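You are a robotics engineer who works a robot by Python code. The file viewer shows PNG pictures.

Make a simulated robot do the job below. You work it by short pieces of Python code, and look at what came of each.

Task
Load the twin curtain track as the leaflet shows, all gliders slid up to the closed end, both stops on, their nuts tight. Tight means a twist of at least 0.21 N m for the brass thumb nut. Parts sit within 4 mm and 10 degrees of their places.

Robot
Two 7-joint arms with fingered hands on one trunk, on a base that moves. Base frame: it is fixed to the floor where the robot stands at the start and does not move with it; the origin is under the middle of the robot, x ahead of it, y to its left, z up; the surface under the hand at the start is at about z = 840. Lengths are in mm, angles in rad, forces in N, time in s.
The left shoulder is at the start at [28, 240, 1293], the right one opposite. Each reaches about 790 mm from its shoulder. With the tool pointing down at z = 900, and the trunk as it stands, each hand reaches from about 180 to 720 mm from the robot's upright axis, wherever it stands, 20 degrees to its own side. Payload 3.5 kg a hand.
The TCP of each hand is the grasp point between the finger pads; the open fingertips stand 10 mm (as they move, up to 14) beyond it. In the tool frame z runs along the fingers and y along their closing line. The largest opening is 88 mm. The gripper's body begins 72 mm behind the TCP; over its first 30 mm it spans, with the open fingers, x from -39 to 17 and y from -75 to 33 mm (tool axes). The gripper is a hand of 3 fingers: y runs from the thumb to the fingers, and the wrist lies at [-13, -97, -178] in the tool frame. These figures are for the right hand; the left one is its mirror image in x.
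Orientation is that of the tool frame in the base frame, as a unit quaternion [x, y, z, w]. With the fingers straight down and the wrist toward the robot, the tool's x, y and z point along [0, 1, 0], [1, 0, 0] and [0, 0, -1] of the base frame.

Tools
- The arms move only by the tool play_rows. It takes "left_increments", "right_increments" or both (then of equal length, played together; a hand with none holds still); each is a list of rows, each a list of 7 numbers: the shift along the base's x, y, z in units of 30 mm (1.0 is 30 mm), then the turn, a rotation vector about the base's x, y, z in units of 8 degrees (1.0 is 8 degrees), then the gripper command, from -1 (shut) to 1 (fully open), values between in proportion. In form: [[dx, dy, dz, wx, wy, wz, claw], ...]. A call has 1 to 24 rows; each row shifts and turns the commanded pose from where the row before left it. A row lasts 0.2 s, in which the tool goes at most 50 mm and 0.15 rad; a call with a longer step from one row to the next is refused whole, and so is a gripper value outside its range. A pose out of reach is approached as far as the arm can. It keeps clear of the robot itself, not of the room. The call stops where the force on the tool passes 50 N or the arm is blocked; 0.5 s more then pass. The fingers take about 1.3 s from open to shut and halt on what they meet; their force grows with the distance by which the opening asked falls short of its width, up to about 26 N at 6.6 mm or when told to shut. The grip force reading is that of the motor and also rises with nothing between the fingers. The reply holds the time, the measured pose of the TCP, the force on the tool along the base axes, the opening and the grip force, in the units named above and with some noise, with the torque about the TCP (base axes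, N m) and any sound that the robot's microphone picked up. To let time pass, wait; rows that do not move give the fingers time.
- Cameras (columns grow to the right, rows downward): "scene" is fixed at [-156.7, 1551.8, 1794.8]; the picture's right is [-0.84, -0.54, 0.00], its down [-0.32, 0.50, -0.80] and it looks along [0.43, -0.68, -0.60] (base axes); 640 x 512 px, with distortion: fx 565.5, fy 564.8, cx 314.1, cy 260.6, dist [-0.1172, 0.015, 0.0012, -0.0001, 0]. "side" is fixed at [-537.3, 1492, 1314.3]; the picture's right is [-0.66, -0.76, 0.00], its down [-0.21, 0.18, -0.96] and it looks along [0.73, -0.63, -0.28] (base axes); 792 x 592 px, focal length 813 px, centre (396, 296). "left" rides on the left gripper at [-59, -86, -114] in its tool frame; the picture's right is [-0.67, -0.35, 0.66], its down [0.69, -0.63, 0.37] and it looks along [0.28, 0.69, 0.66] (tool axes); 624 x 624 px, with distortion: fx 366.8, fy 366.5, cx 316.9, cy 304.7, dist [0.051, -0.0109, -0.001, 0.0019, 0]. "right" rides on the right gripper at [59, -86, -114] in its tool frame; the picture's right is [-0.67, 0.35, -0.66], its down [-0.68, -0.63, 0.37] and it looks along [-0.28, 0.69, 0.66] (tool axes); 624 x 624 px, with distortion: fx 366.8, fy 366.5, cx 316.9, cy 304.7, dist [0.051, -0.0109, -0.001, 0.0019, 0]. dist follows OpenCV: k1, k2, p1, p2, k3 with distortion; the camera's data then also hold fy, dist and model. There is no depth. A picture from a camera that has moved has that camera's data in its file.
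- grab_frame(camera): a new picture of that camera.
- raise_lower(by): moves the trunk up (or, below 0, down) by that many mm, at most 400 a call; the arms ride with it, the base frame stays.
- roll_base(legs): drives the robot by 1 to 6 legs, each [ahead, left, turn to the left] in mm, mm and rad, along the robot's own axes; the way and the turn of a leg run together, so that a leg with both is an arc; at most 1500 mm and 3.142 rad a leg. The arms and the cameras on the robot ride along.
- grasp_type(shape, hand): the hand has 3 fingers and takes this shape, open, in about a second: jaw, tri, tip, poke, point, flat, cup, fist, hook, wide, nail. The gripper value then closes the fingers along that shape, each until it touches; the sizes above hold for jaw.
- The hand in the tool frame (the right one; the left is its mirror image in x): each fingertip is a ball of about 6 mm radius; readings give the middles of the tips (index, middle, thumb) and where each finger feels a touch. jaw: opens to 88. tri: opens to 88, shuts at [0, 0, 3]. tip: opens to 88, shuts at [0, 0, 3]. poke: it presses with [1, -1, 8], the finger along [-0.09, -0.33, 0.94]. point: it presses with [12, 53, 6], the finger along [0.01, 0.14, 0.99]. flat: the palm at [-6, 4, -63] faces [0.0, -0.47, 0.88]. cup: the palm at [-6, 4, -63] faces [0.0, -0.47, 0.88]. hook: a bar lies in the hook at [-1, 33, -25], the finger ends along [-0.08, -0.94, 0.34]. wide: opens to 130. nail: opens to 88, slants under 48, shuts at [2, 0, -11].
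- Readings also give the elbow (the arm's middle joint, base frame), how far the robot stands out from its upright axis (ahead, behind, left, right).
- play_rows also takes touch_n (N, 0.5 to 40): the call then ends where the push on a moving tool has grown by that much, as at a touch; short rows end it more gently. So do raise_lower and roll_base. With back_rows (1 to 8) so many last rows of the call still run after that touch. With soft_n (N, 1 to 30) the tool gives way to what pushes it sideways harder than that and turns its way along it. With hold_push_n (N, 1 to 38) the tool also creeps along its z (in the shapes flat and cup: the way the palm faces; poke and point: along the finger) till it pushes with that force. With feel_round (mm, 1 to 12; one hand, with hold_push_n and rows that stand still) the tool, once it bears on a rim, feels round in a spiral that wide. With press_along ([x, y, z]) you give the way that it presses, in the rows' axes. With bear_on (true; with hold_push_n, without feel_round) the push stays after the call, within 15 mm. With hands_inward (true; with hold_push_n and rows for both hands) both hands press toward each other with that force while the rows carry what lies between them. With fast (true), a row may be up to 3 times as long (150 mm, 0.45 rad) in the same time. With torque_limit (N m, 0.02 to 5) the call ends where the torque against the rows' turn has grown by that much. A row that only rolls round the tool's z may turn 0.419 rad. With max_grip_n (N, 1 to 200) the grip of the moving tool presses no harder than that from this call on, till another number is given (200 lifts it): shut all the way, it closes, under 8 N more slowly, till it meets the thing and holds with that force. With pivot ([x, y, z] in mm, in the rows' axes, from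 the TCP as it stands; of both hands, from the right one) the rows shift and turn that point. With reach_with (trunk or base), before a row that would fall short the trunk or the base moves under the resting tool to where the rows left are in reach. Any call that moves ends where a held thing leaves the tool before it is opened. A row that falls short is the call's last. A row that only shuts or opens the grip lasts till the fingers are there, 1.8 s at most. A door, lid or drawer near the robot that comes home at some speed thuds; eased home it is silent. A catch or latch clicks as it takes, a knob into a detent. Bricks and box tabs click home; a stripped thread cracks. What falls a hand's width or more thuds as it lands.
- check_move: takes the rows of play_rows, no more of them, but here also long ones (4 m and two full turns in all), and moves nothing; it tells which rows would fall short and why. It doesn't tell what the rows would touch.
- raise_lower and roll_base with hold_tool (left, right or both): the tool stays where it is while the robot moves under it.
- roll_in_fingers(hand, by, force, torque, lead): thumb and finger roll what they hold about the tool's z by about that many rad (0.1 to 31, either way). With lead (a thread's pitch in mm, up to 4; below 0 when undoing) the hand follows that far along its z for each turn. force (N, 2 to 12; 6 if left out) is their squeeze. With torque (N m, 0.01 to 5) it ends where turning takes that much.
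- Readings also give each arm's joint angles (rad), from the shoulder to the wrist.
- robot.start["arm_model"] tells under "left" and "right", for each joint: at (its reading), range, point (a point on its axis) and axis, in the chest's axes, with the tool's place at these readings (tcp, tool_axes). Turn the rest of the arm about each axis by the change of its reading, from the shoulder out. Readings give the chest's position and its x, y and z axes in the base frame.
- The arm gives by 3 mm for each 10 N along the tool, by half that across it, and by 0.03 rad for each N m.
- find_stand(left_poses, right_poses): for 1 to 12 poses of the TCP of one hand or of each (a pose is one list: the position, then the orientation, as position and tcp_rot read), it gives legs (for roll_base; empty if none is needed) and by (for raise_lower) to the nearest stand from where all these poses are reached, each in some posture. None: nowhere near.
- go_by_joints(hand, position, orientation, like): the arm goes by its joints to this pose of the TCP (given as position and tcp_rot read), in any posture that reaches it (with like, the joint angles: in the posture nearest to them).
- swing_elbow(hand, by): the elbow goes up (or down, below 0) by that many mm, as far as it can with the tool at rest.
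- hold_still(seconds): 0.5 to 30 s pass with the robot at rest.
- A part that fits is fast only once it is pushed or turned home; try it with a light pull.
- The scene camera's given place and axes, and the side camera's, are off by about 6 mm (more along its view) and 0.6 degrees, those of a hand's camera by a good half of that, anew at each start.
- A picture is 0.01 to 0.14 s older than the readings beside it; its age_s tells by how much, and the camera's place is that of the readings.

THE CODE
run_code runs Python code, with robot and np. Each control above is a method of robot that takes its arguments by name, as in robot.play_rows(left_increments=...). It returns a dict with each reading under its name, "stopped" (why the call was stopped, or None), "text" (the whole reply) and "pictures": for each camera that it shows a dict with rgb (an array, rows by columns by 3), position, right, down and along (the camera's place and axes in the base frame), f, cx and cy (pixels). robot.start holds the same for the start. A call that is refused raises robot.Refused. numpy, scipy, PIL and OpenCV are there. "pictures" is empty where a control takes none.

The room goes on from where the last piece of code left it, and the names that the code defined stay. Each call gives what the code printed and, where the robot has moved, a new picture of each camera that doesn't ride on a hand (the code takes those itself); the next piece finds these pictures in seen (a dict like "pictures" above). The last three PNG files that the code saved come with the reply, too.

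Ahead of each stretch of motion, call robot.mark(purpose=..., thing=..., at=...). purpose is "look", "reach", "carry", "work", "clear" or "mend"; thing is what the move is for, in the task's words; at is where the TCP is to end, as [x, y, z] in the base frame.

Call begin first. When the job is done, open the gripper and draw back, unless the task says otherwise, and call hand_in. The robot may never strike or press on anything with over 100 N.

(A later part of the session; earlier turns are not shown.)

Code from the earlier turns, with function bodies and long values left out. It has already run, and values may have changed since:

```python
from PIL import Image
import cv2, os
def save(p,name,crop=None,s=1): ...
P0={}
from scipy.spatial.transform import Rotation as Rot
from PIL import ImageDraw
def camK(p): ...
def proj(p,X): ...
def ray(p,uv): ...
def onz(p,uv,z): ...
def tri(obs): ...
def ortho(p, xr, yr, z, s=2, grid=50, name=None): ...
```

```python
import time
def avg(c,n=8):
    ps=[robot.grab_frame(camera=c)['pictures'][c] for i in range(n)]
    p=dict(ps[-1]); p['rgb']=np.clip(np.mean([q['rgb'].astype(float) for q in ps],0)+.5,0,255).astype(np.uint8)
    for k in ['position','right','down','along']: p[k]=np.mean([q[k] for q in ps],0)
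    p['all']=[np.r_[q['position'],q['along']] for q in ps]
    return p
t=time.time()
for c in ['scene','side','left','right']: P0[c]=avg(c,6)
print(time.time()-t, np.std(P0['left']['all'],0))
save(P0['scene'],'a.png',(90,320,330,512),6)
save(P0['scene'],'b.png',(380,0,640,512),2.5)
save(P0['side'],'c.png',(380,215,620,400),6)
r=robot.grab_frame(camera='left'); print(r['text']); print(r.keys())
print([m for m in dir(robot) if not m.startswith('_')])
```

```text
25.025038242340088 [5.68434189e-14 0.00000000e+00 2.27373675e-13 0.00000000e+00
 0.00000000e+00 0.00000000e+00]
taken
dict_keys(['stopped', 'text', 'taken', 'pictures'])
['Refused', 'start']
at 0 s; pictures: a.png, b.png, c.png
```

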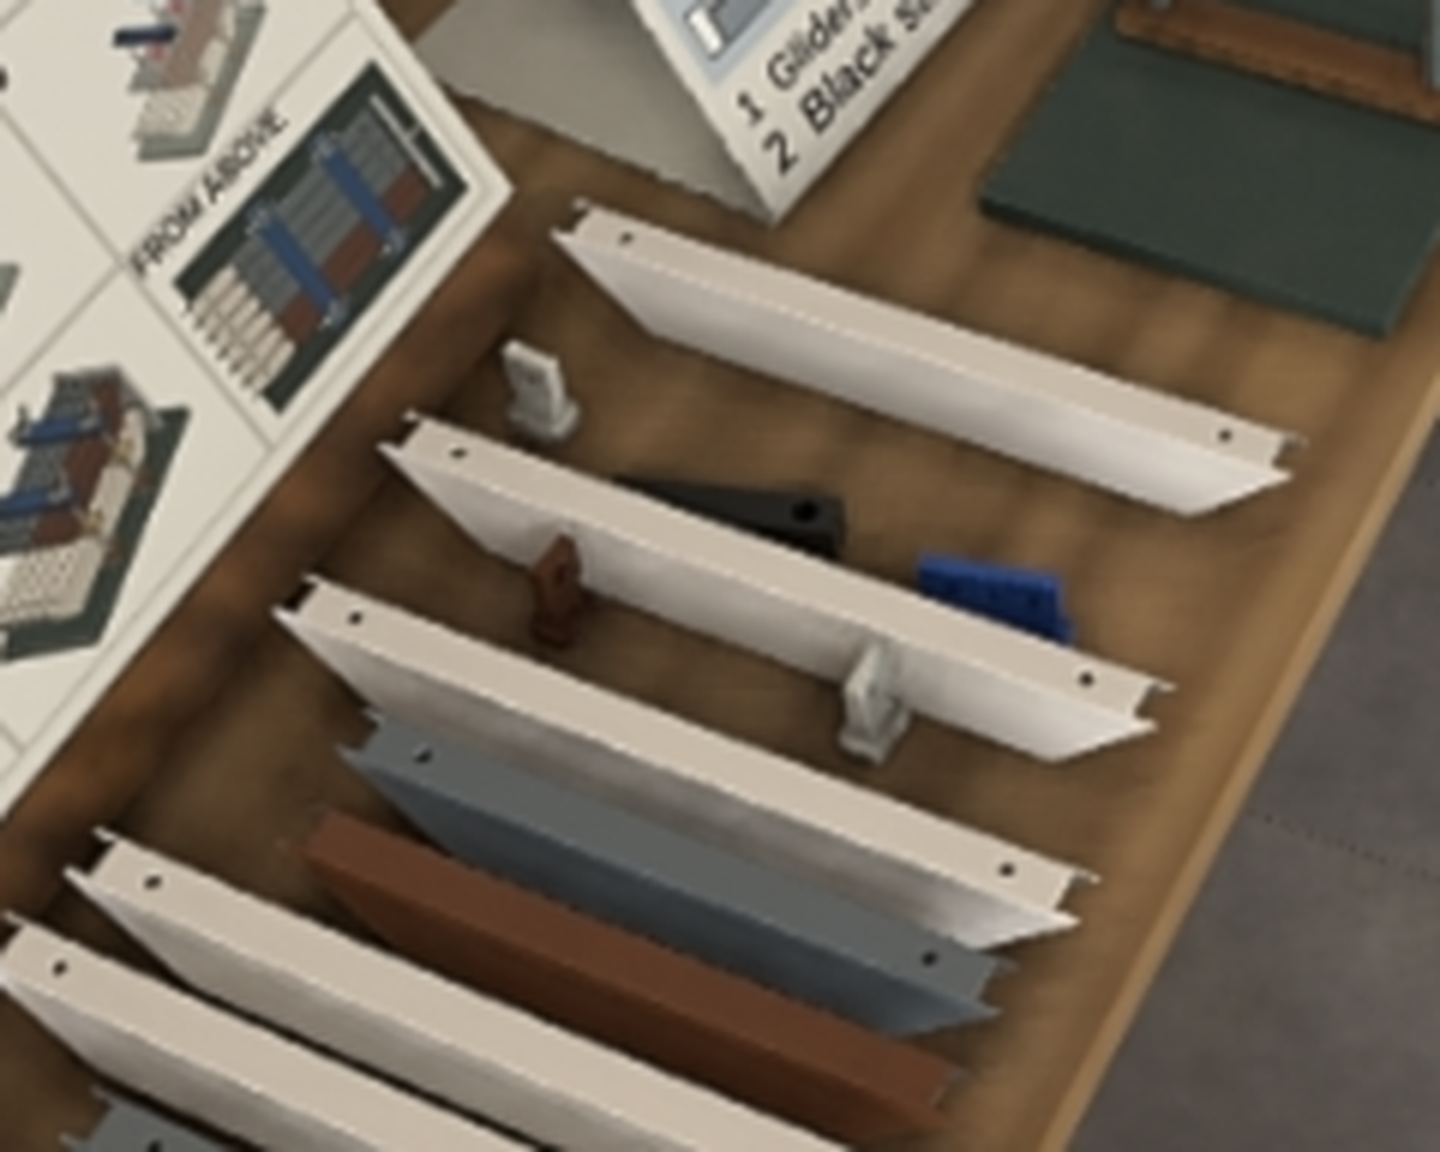

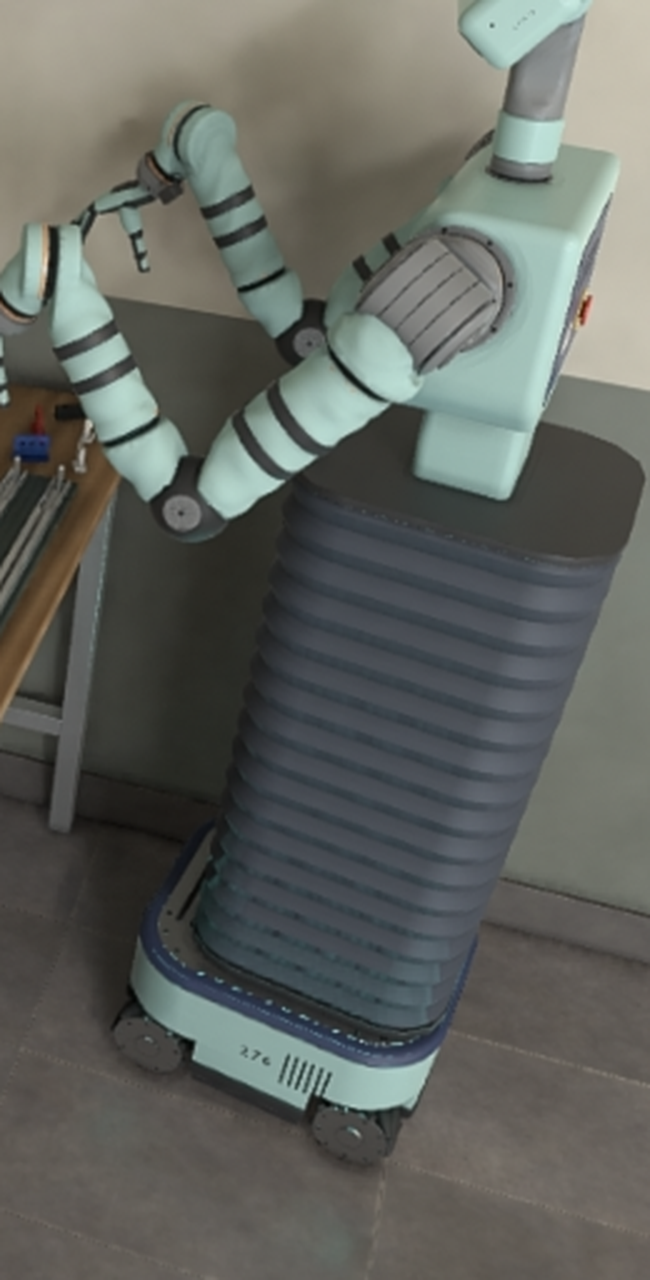

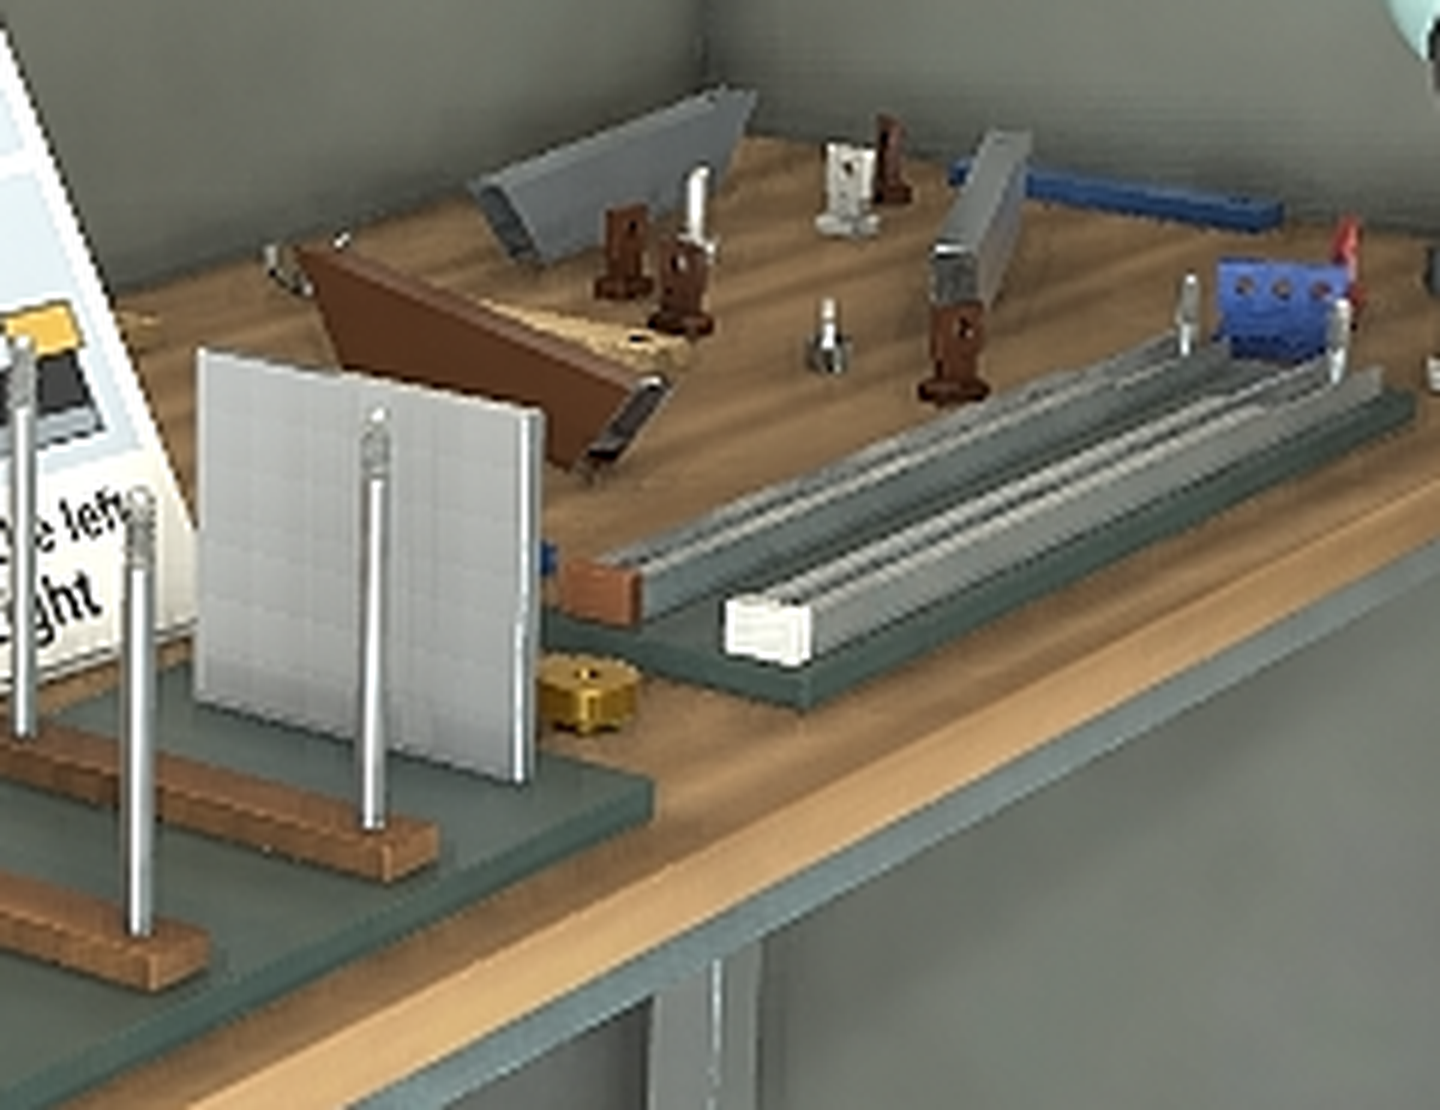

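```python
from scipy.optimize import least_squares
AM=robot.start['arm_model']
def fk(h,q,chest=None):
    m=AM[h]; R=np.eye(3); t=np.zeros(3); pts=[]
    for i in range(7):
        a=np.array(m['axis'][i]); a=a/np.linalg.norm(a); p=np.array(m['point'][i])
        pts.append(R@p+t)
        Ri=Rot.from_rotvec(a*(q[i]-m['at'][i])).as_matrix()
        t=R@(p-Ri@p)+t; R=R@Ri
    tcp=R@np.array(m['tcp'])+t; Rt=R@np.array(m['tool_axes']).T
    pts=np.array(pts)
    if chest is not None:
        c,C=chest; tcp=C@tcp+c; Rt=C@Rt; pts=pts@C.T+c
    return tcp,Rt,pts
def chest_of(r): return np.array(r['chest position']),np.array(r['chest axes']).T
S=robot.start
for h in ['left','right']:
    tcp,Rt,pts=fk(h,S[h+'_joint angles'],chest_of(S)); print(tcp.round(1),S[h+'_position'],Rot.from_matrix(Rt).as_quat().round(3)); print(pts.round(0))
sd=lambda u,v:(380+(u+.5)/6-.5,215+(v+.5)/6-.5)
sc=lambda u,v:(250+(u+.5)/6-.5,130+(v+.5)/6-.5)
hc=lambda u,v:((u+.5)/1.5-.5,(v+.5)/1.5-.5)
print('stud back top',tri([(P0['side'],sd(1191,272)),(P0['scene'],sc(822,316))]))
print('stud front top',tri([(P0['side'],sd(1342,298)),(P0['scene'],sc(928,338))]))
print('white cap',tri([(P0['side'],sd(803,606)),(P0['scene'],sc(727,766))]))
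print('plate corner',tri([(P0['side'],sd(803,708)),(P0['scene'],sc(735,825))]))
print('yellow hole',tri([(P0['side'],sd(640,340)),(P0['left'],hc(707,335)),(P0['right'],hc(25,159))]))
print('yellow hole LR',tri([(P0['left'],hc(707,335)),(P0['right'],hc(25,159))]))
print('yellow hole2 LR',tri([(P0['left'],hc(603,288)),(P0['right'],hc(136,99))]))
print('wing LR',tri([(P0['left'],hc(821,308)),(P0['right'],hc(33,248))]))
print('grey hole LR',tri([(P0['left'],hc(926,181)),(P0['right'],hc(140,315))]))
print('B3 hole LR',tri([(P0['left'],hc(720,199)),(P0['right'],hc(211,205))]))
print('nut',onz(P0['side'],sd(588,673),855),onz(P0['side'],sd(588,673),850))
print('table corner R',onz(P0['right'],hc(323,857),840),onz(P0['right'],hc(323,857),845),onz(P0['right'],hc(493,349),840),onz(P0['right'],hc(0,758),840))
```

```text
[ 491.1  267.1 1091.4] [492.8, 266.6, 1089.3] [0.707 0.707 0.    0.   ]
[[  17.  174. 1291.]
 [  28.  241. 1293.]
 [  74.  255. 1217.]
 [ 205.  289. 1053.]
 [ 282.  289. 1111.]
 [ 394.  280. 1269.]
 [ 427.  280. 1225.]]
[ 490.5 -133.7 1117.2] [493.0, -134.8, 1115.0] [ 0.707  0.707 -0.001  0.   ]
[[  17. -172. 1290.]
 [  30. -238. 1295.]
 [  78. -214. 1222.]
 [ 215. -155. 1070.]
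 [ 288. -146. 1132.]
 [ 394. -146. 1295.]
 [ 427. -146. 1251.]]
stud back top (array([523.90961065,  37.69279853, 894.78322414]), [0.8, 0.8])
stud front top (array([464.5650465 ,  27.62233555, 894.28355462]), [0.7, 0.7])
white cap (array([383.58648312, 412.82219436, 875.55717505]), [0.7, 0.7])
plate corner (array([376.03121744, 417.96255199, 846.94948247]), [0.6, 0.6])
yellow hole (array([688.1676374 , 151.69290005, 856.24679379]), [2.7, 3.2, 1.3])
yellow hole LR (array([683.32505985, 149.76986945, 860.95042845]), [0.6, 0.6])
yellow hole2 LR (array([798.62965358, 169.41292963, 862.68008582]), [0.1, 0.1])
wing LR (array([636.25061318,  98.78038735, 861.91984719]), [0.7, 0.7])
grey hole LR (array([633.67780798,  27.87372123, 889.77247662]), [0.1, 0.1])
B3 hole LR (array([757.33062568,  72.57206334, 877.89047117]), [1.8, 1.8])
nut [424.65388497 461.39150955 855.        ] [435.12584105 450.17217044 850.        ]
table corner R [ 459.93888608 -283.90241139  840.        ] [ 459.25510897 -281.20908476  845.        ] [ 973.15226114 -192.19675531  840.        ] [425.41863865 -98.98056539 840.        ]
at 0 s; pictures: none, as the robot has not moved
```

```python
save(P0['right'],'a.png',(0,290,240,510),6)
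save(P0['right'],'b.png',(50,100,310,280),5.5)
save(P0['left'],'c.png',(280,470,520,624),6)
```

```text
at 0 s; pictures: a.png, b.png, c.png
```

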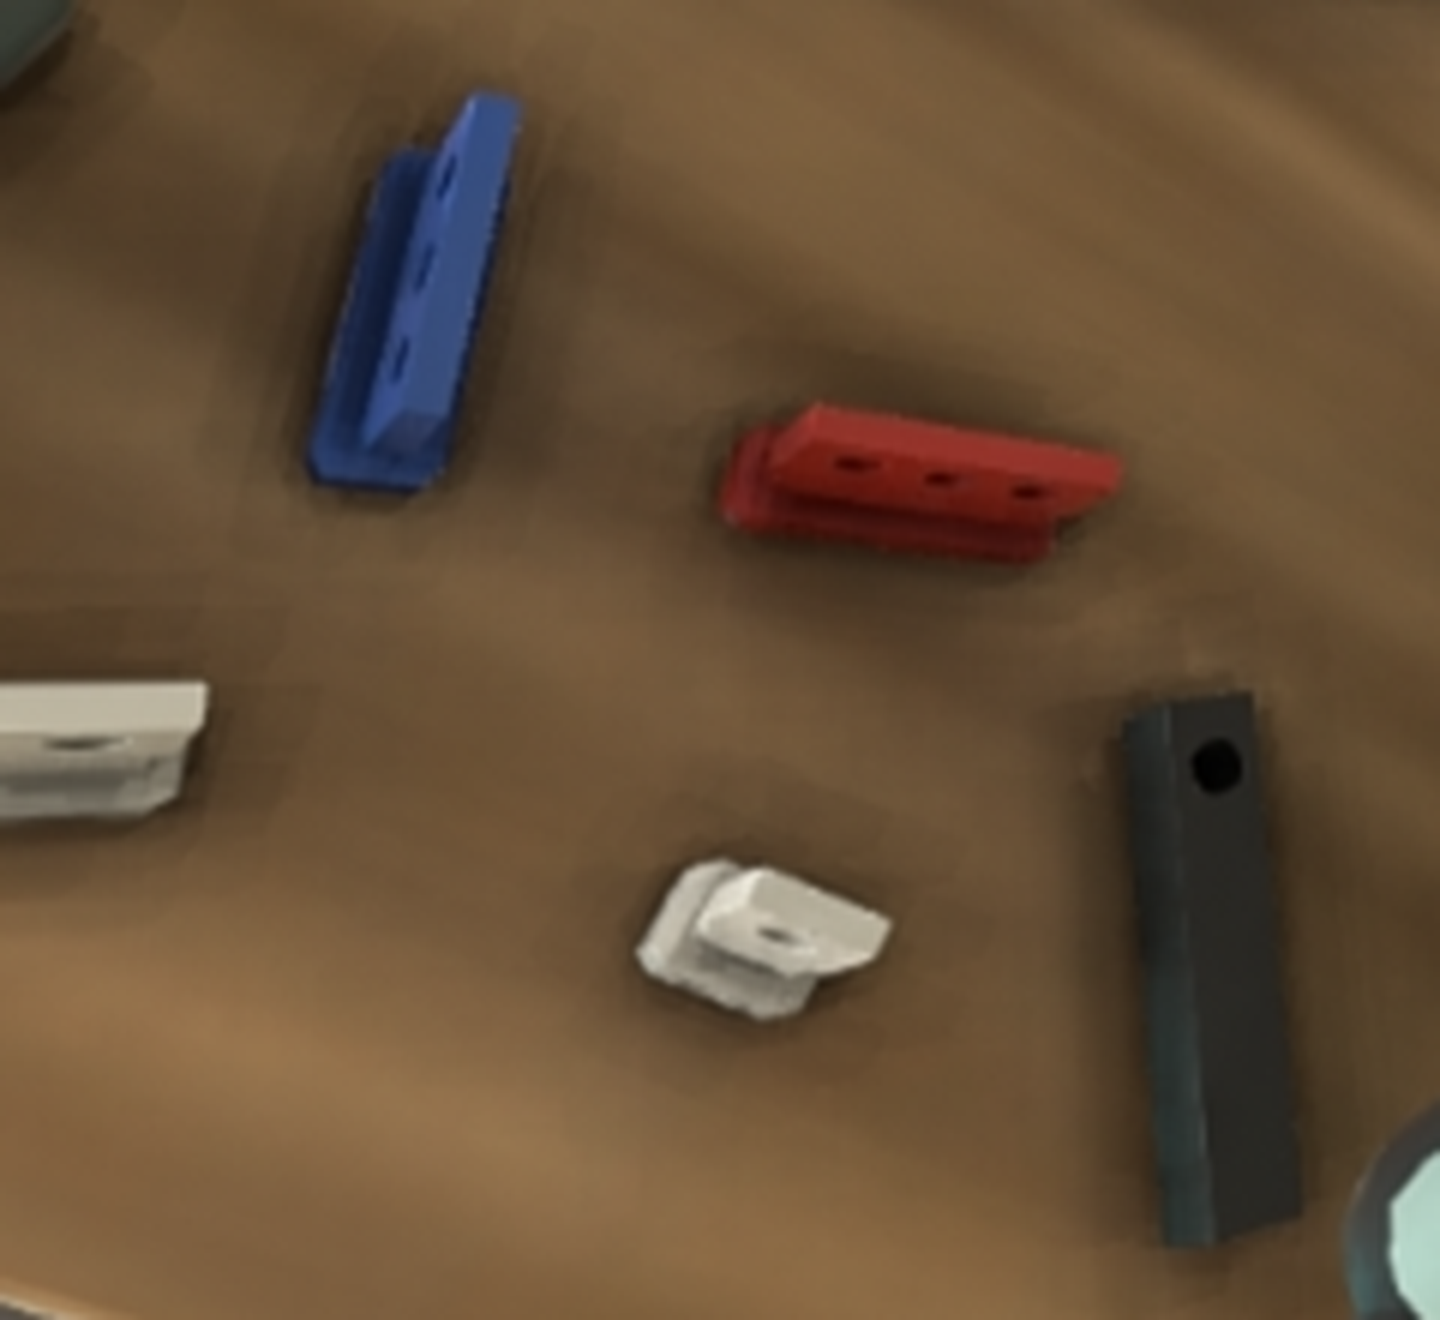

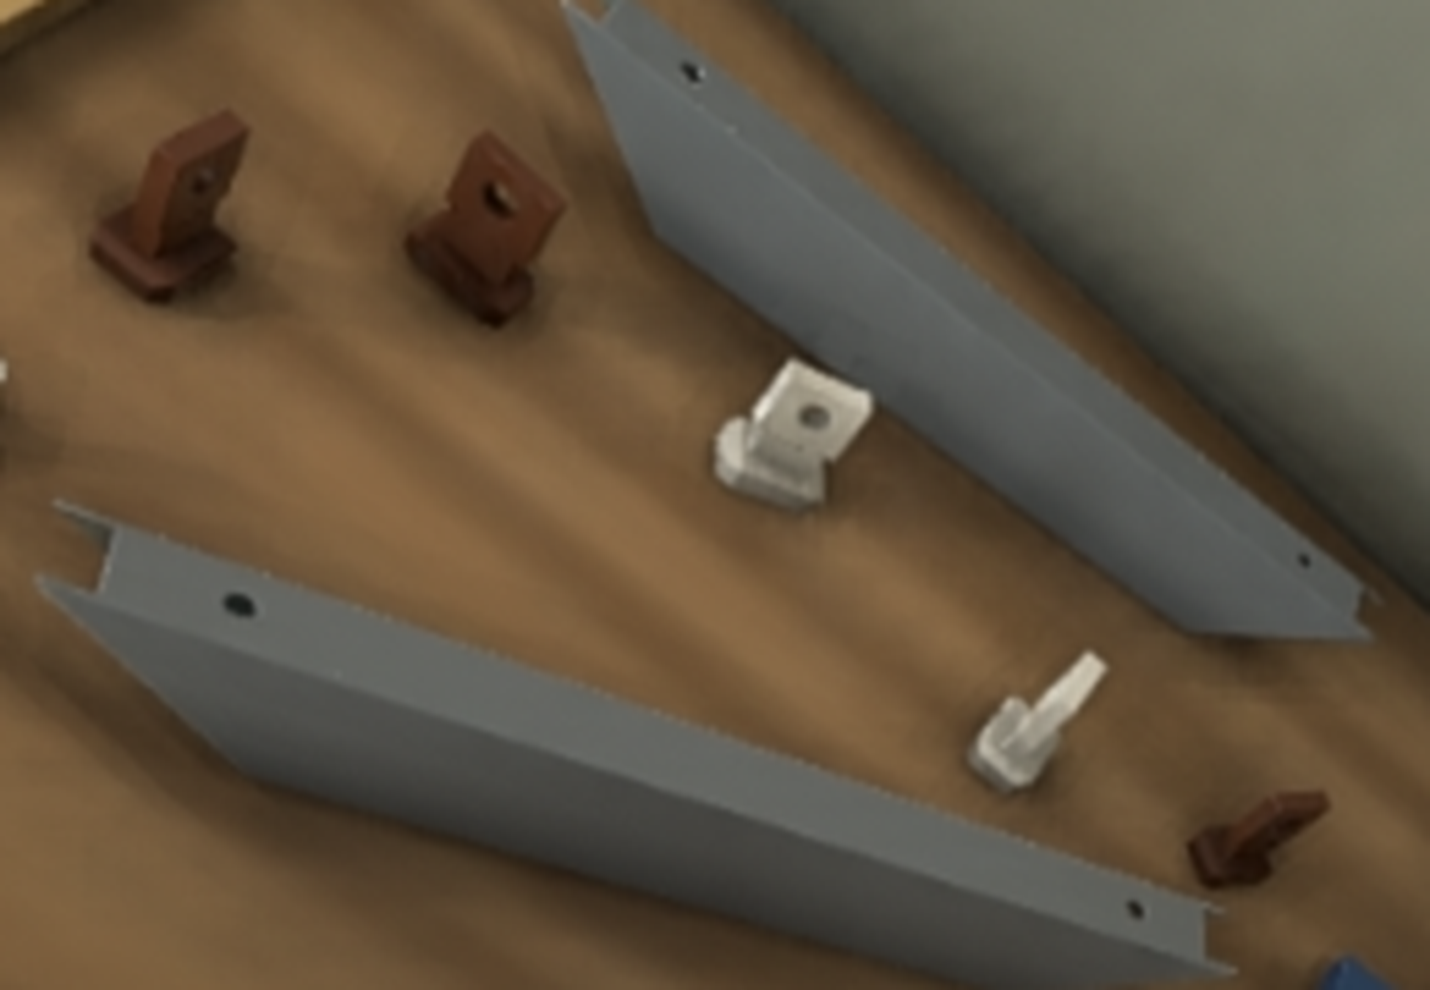

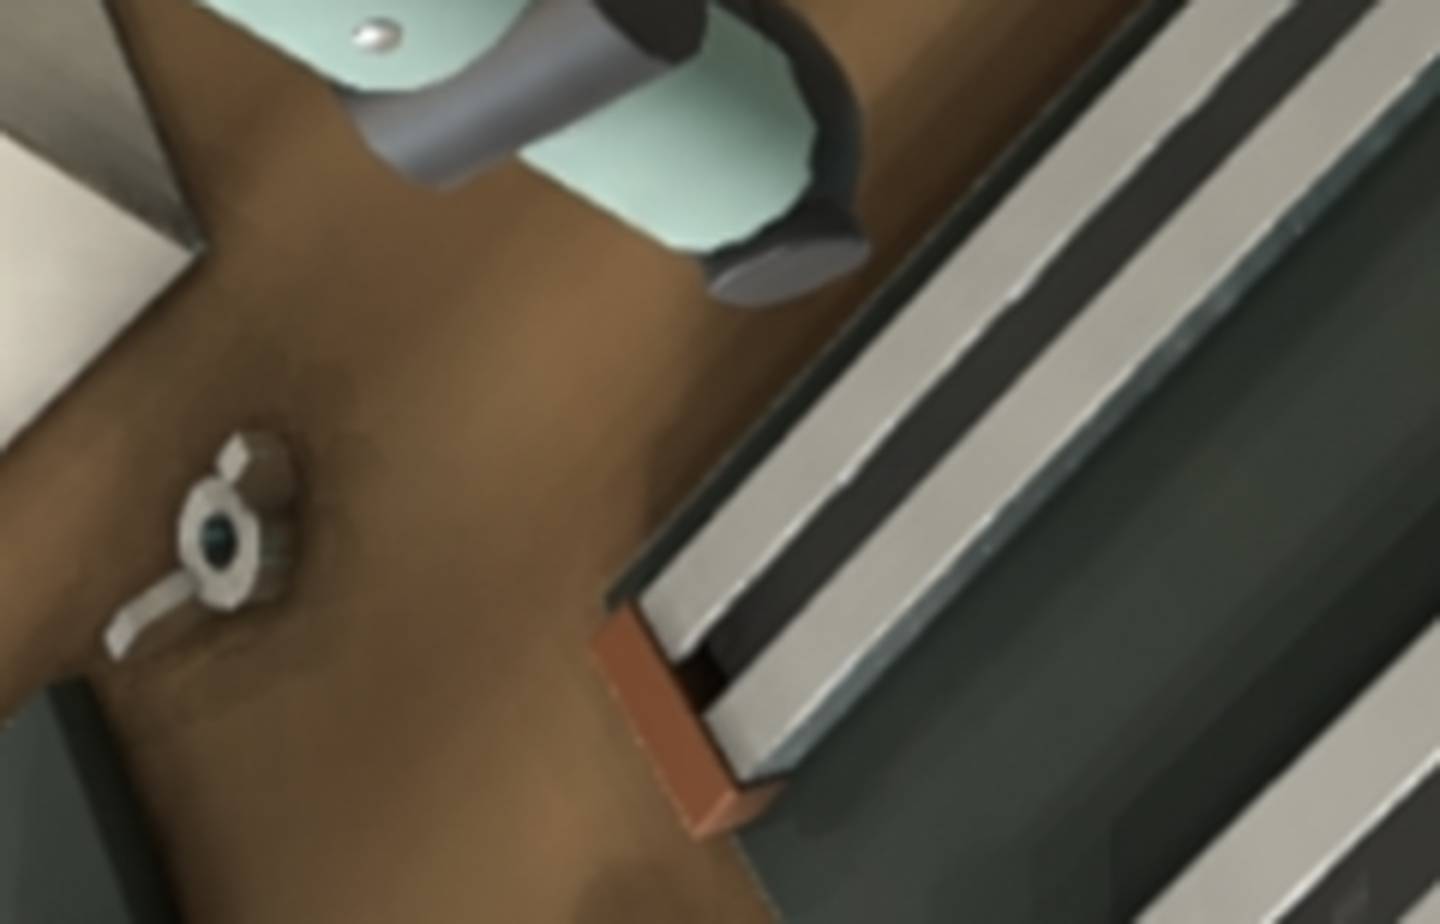

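```python
TH=0.172
RT=Rot.from_euler('z',TH).as_matrix()
def T2B(p): return np.asarray(p,float)@RT.T
def B2T(p): return np.asarray(p,float)@RT
def orthoT(p,ur,vr,z,s=2,grid=50,name=None,gain=1.0,alpha=50):
    vs=vr[1]-(np.arange(int((vr[1]-vr[0])*s)))/s; us=ur[1]-(np.arange(int((ur[1]-ur[0])*s)))/s
    V,U=np.meshgrid(vs,us); uv=proj(p,T2B(np.stack([U,V,np.full_like(U,z)],-1))).astype(np.float32)
    a=cv2.remap(p['rgb'],uv[...,0],uv[...,1],cv2.INTER_CUBIC)
    if gain!=1: a=(255*(a/255.)**(1/gain)).astype(np.uint8)
    im=Image.fromarray(a)
    if grid:
        dr=ImageDraw.Draw(im,'RGBA')
        for x in range(int(np.ceil(ur[0]/grid))*grid,int(ur[1])+1,grid):
            v=(ur[1]-x)*s; dr.line([(0,v),(im.width,v)],fill=(0,255,255,alpha)); dr.text((2,v+1),str(x),fill=(255,255,0,255))
        for y in range(int(np.ceil(vr[0]/grid))*grid,int(vr[1])+1,grid):
            u=(vr[1]-y)*s; dr.line([(u,0),(u,im.height)],fill=(0,255,255,alpha)); dr.text((u+2,2),str(y),fill=(255,255,0,255))
    if name: im.save(name)
    return im
orthoT(P0['right'],(400,850),(-380,60),884,3,20,'a.png',1.3)
orthoT(P0['left'],(400,850),(-200,450),884,2.3,20,'b.png',1.3)
orthoT(P0['scene'],(400,750),(780,1100),884,4,20,'c.png',1.3)
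```

```text
at 0 s; pictures: a.png, b.png, c.png
```

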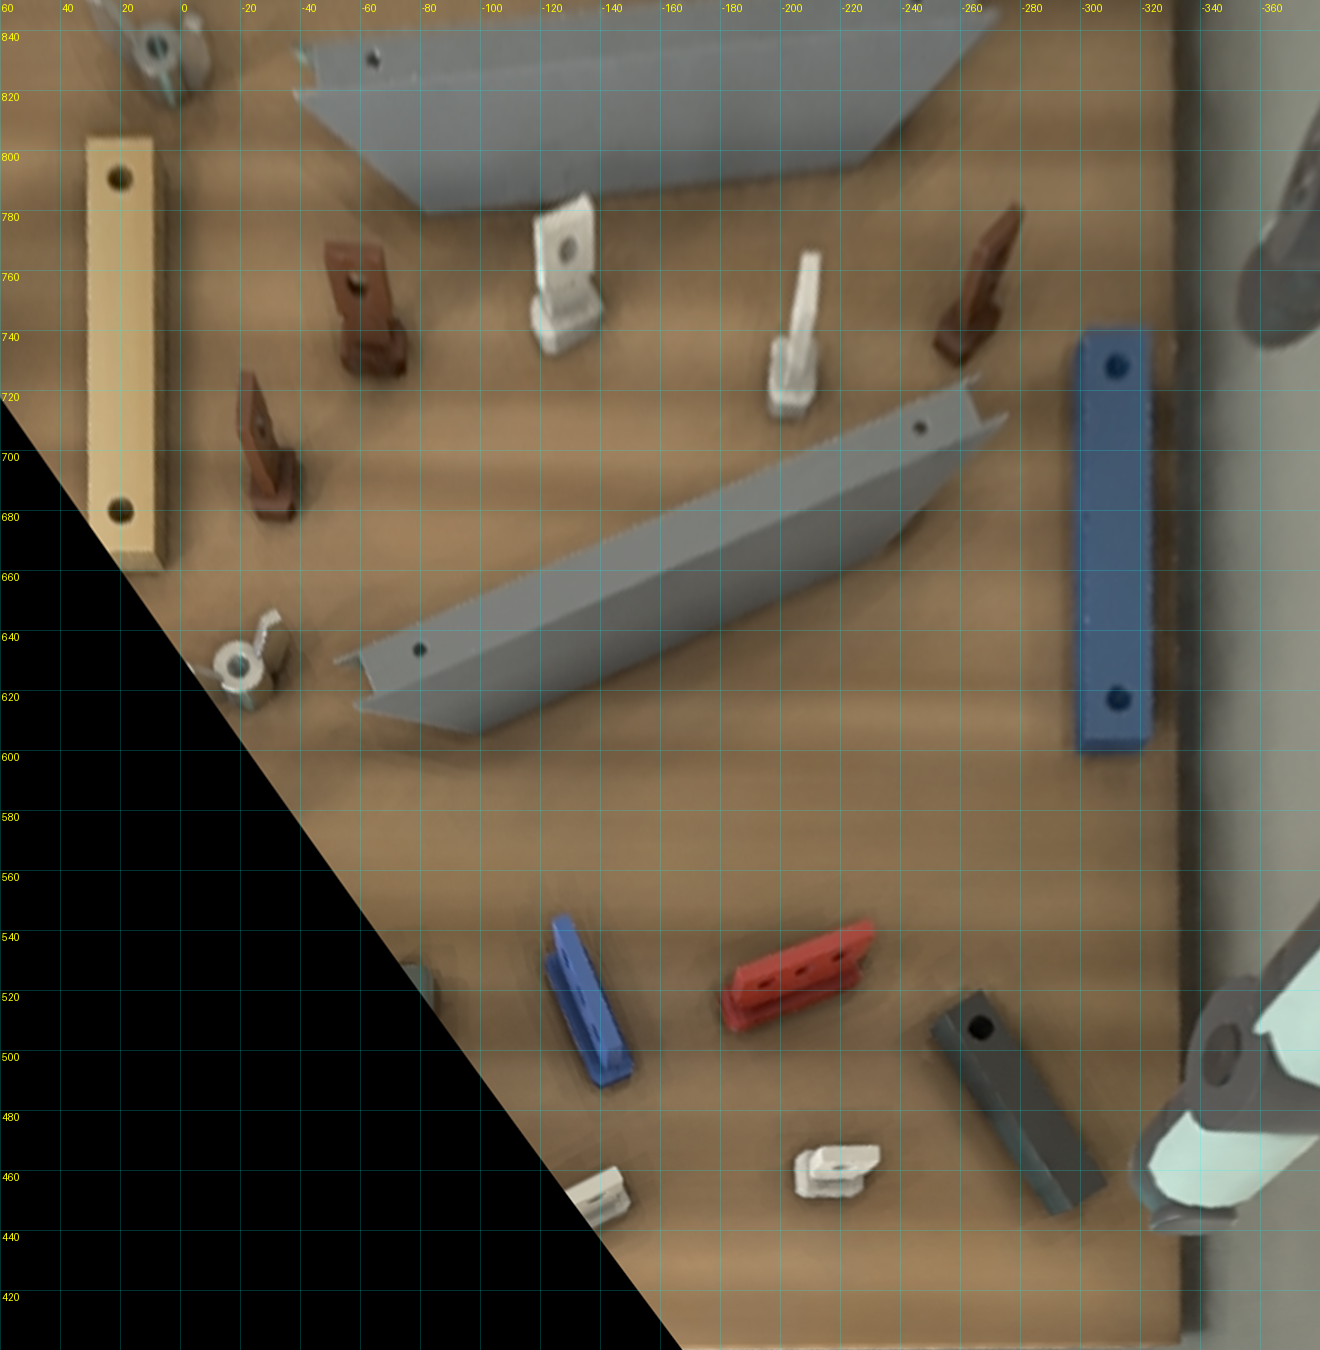

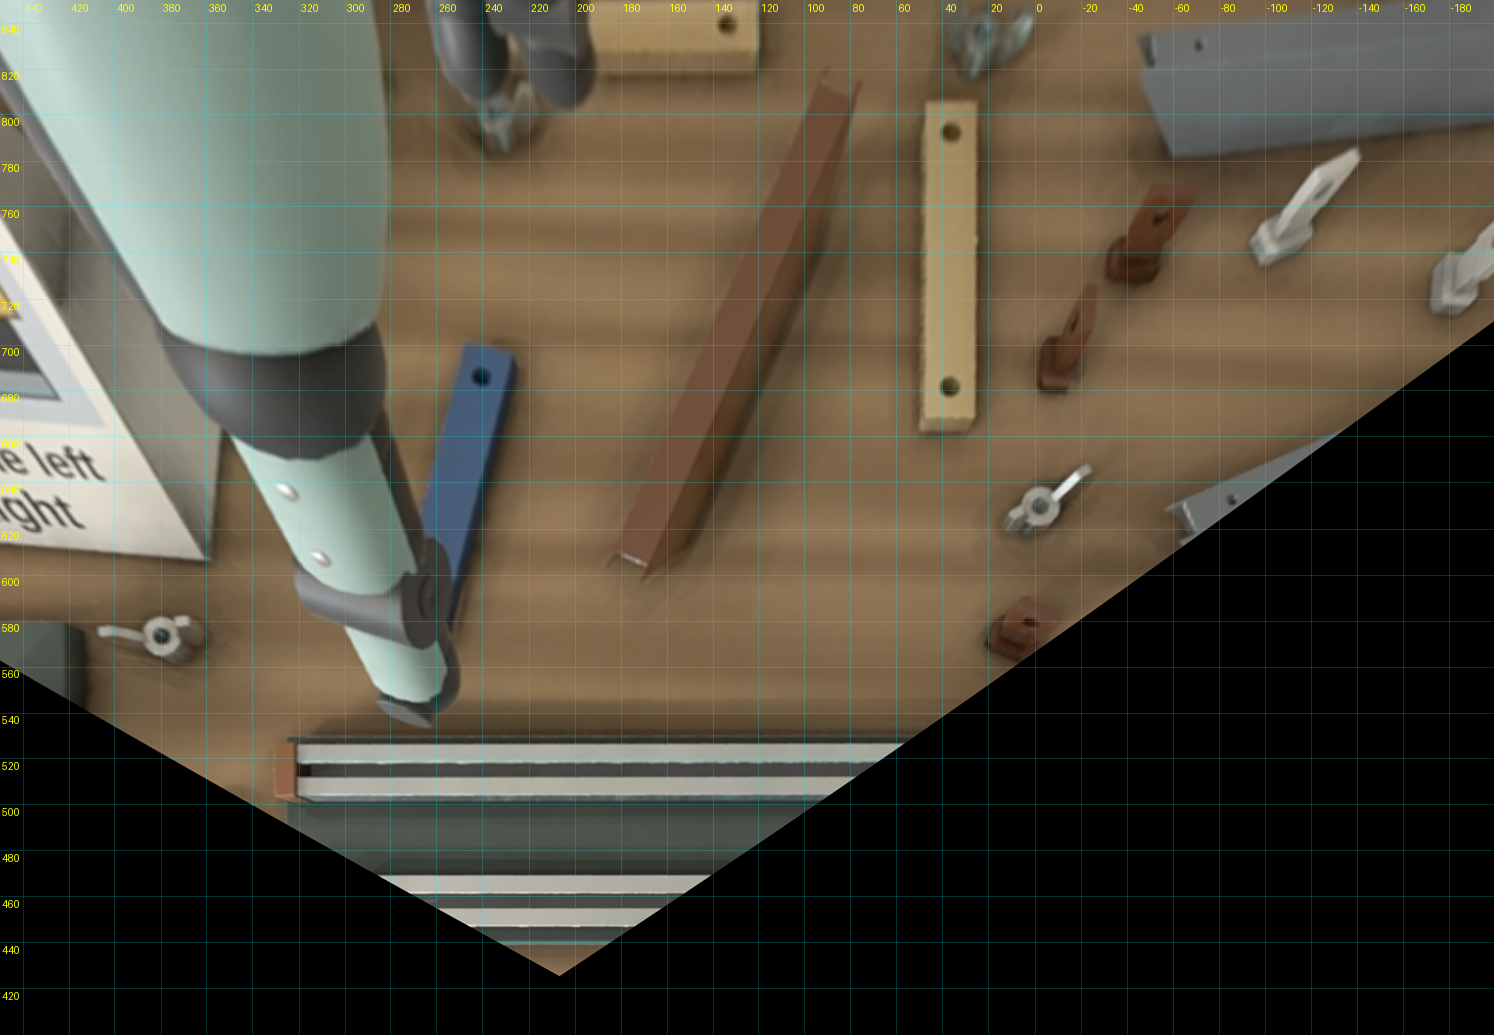

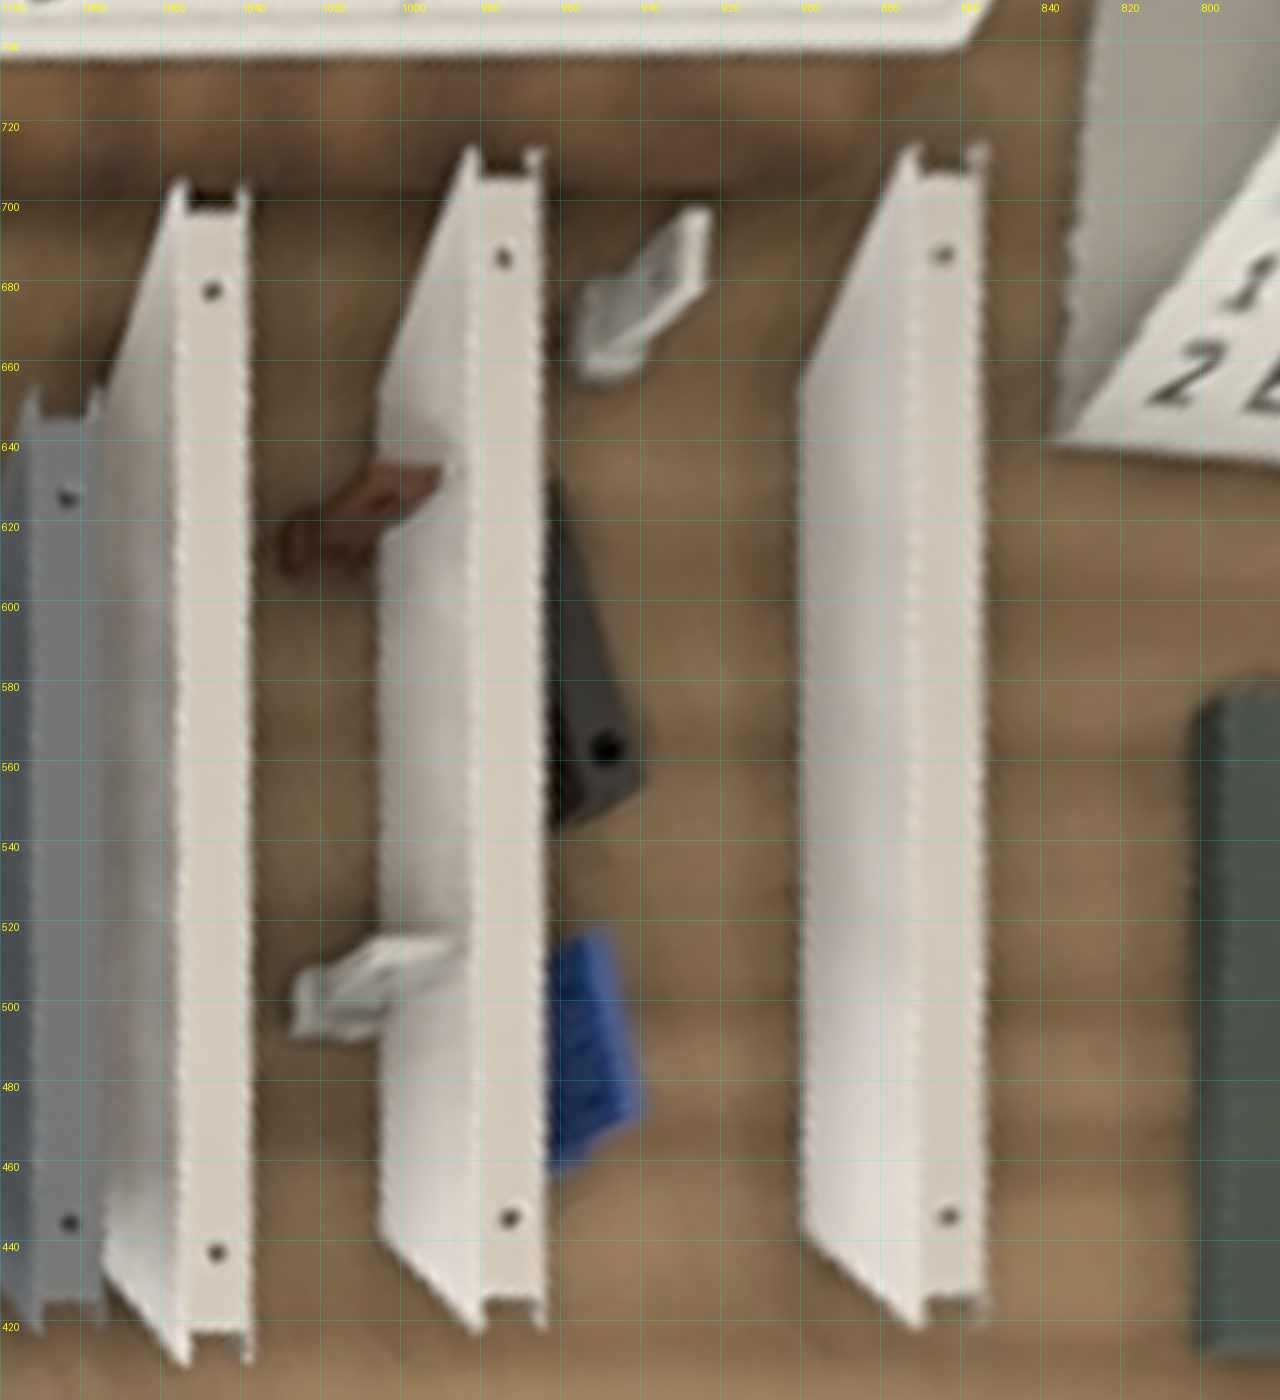

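```python
def draw(p,segs,name=None,crop=None,s=1,gain=1.0,width=1):
    a=p['rgb']
    if gain!=1: a=(255*(a/255.)**(1/gain)).astype(np.uint8)
    im=Image.fromarray(a)
    if crop is None: crop=(0,0,im.width,im.height)
    im=im.crop(crop); im=im.resize((int(im.width*s),int(im.height*s)),Image.BICUBIC)
    dr=ImageDraw.Draw(im,'RGBA')
    for X,col in segs:
        X=np.asarray(X,float)
        uv=(proj(p,X)-np.array(crop[:2])+.5)*s-.5
        if X.ndim==1: dr.ellipse([uv[0]-2,uv[1]-2,uv[0]+2,uv[1]+2],outline=col)
        elif np.all(uv>-5000): dr.line([tuple(q) for q in uv],fill=col,width=width)
    if name: im.save(name)
    return im
def rect(x0,x1,y0,y1,z): return np.array([[x0,y0,z],[x1,y0,z],[x1,y1,z],[x0,y1,z],[x0,y0,z]],float)
segs=[(rect(-205,195,-200,200,1030),'red'),(rect(-235,225,-240,240,200),'yellow'),(rect(-205,195,-200,200,850),'cyan')]
draw(P0['scene'],segs,'a.png',(380,100,640,512),3)
draw(P0['side'],segs,'b.png',(592,100,792,592),2.5)
print(tri([(P0['scene'],(501,197)),(P0['side'],(731,229))]))
def Rtool(psi,tilt=0,pitch=0):
    # psi (deg): heading of tool y in the bench frame; tilt (deg) about tool y; pitch about tool x
    R0=np.array([[0,1,0],[1,0,0],[0,0,-1.]]).T
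    return RT@Rot.from_euler('z',psi,degrees=True).as_matrix()@R0@Rot.from_euler('y',tilt,degrees=True).as_matrix()@Rot.from_euler('x',pitch,degrees=True).as_matrix()
def pose(p,psi,tilt=0): return [float(x) for x in np.r_[T2B(p),Rot.from_matrix(Rtool(psi,tilt)).as_quat()]]
for nm,ps in [('B3',pose([767,-58,875],0)),('W1',pose([780,-128,875],22)),('W2',pose([757,-209,875],-95)),('B4',pose([774,-275,875],-119)),('B4t',pose([774,-275,875],-119,30)),('B4t-',pose([774,-275,875],-119,-30)),('stop',pose([462,-20,880],-180))]:
    r=robot.find_stand(right_poses=[ps]); print(nm,r['text'])
```

```text
(array([ 115.93840211,  182.06470402, 1042.19238546]), [5.3, 5.3])
B3 legs: [[225.0, 75.0, 0.0]]
by: -100.0
W1 legs: [[225.0, 75.0, 0.0]]
by: -100.0
W2 legs: [[225.0, 150.0, 0.0]]
by: -200.0
B4 legs: [[300.0, 75.0, 0.0]]
by: -200.0
B4t legs: [[225.0, 75.0, 0.0]]
by: -200.0
B4t- legs: [[300.0, 75.0, 0.0], [0.0, 0.0, 0.262]]
by: -200.0
stop legs: [[75.0, 75.0, 0.0]]
by: -200.0
at 0 s; pictures: scene, side, a.png, b.png
```

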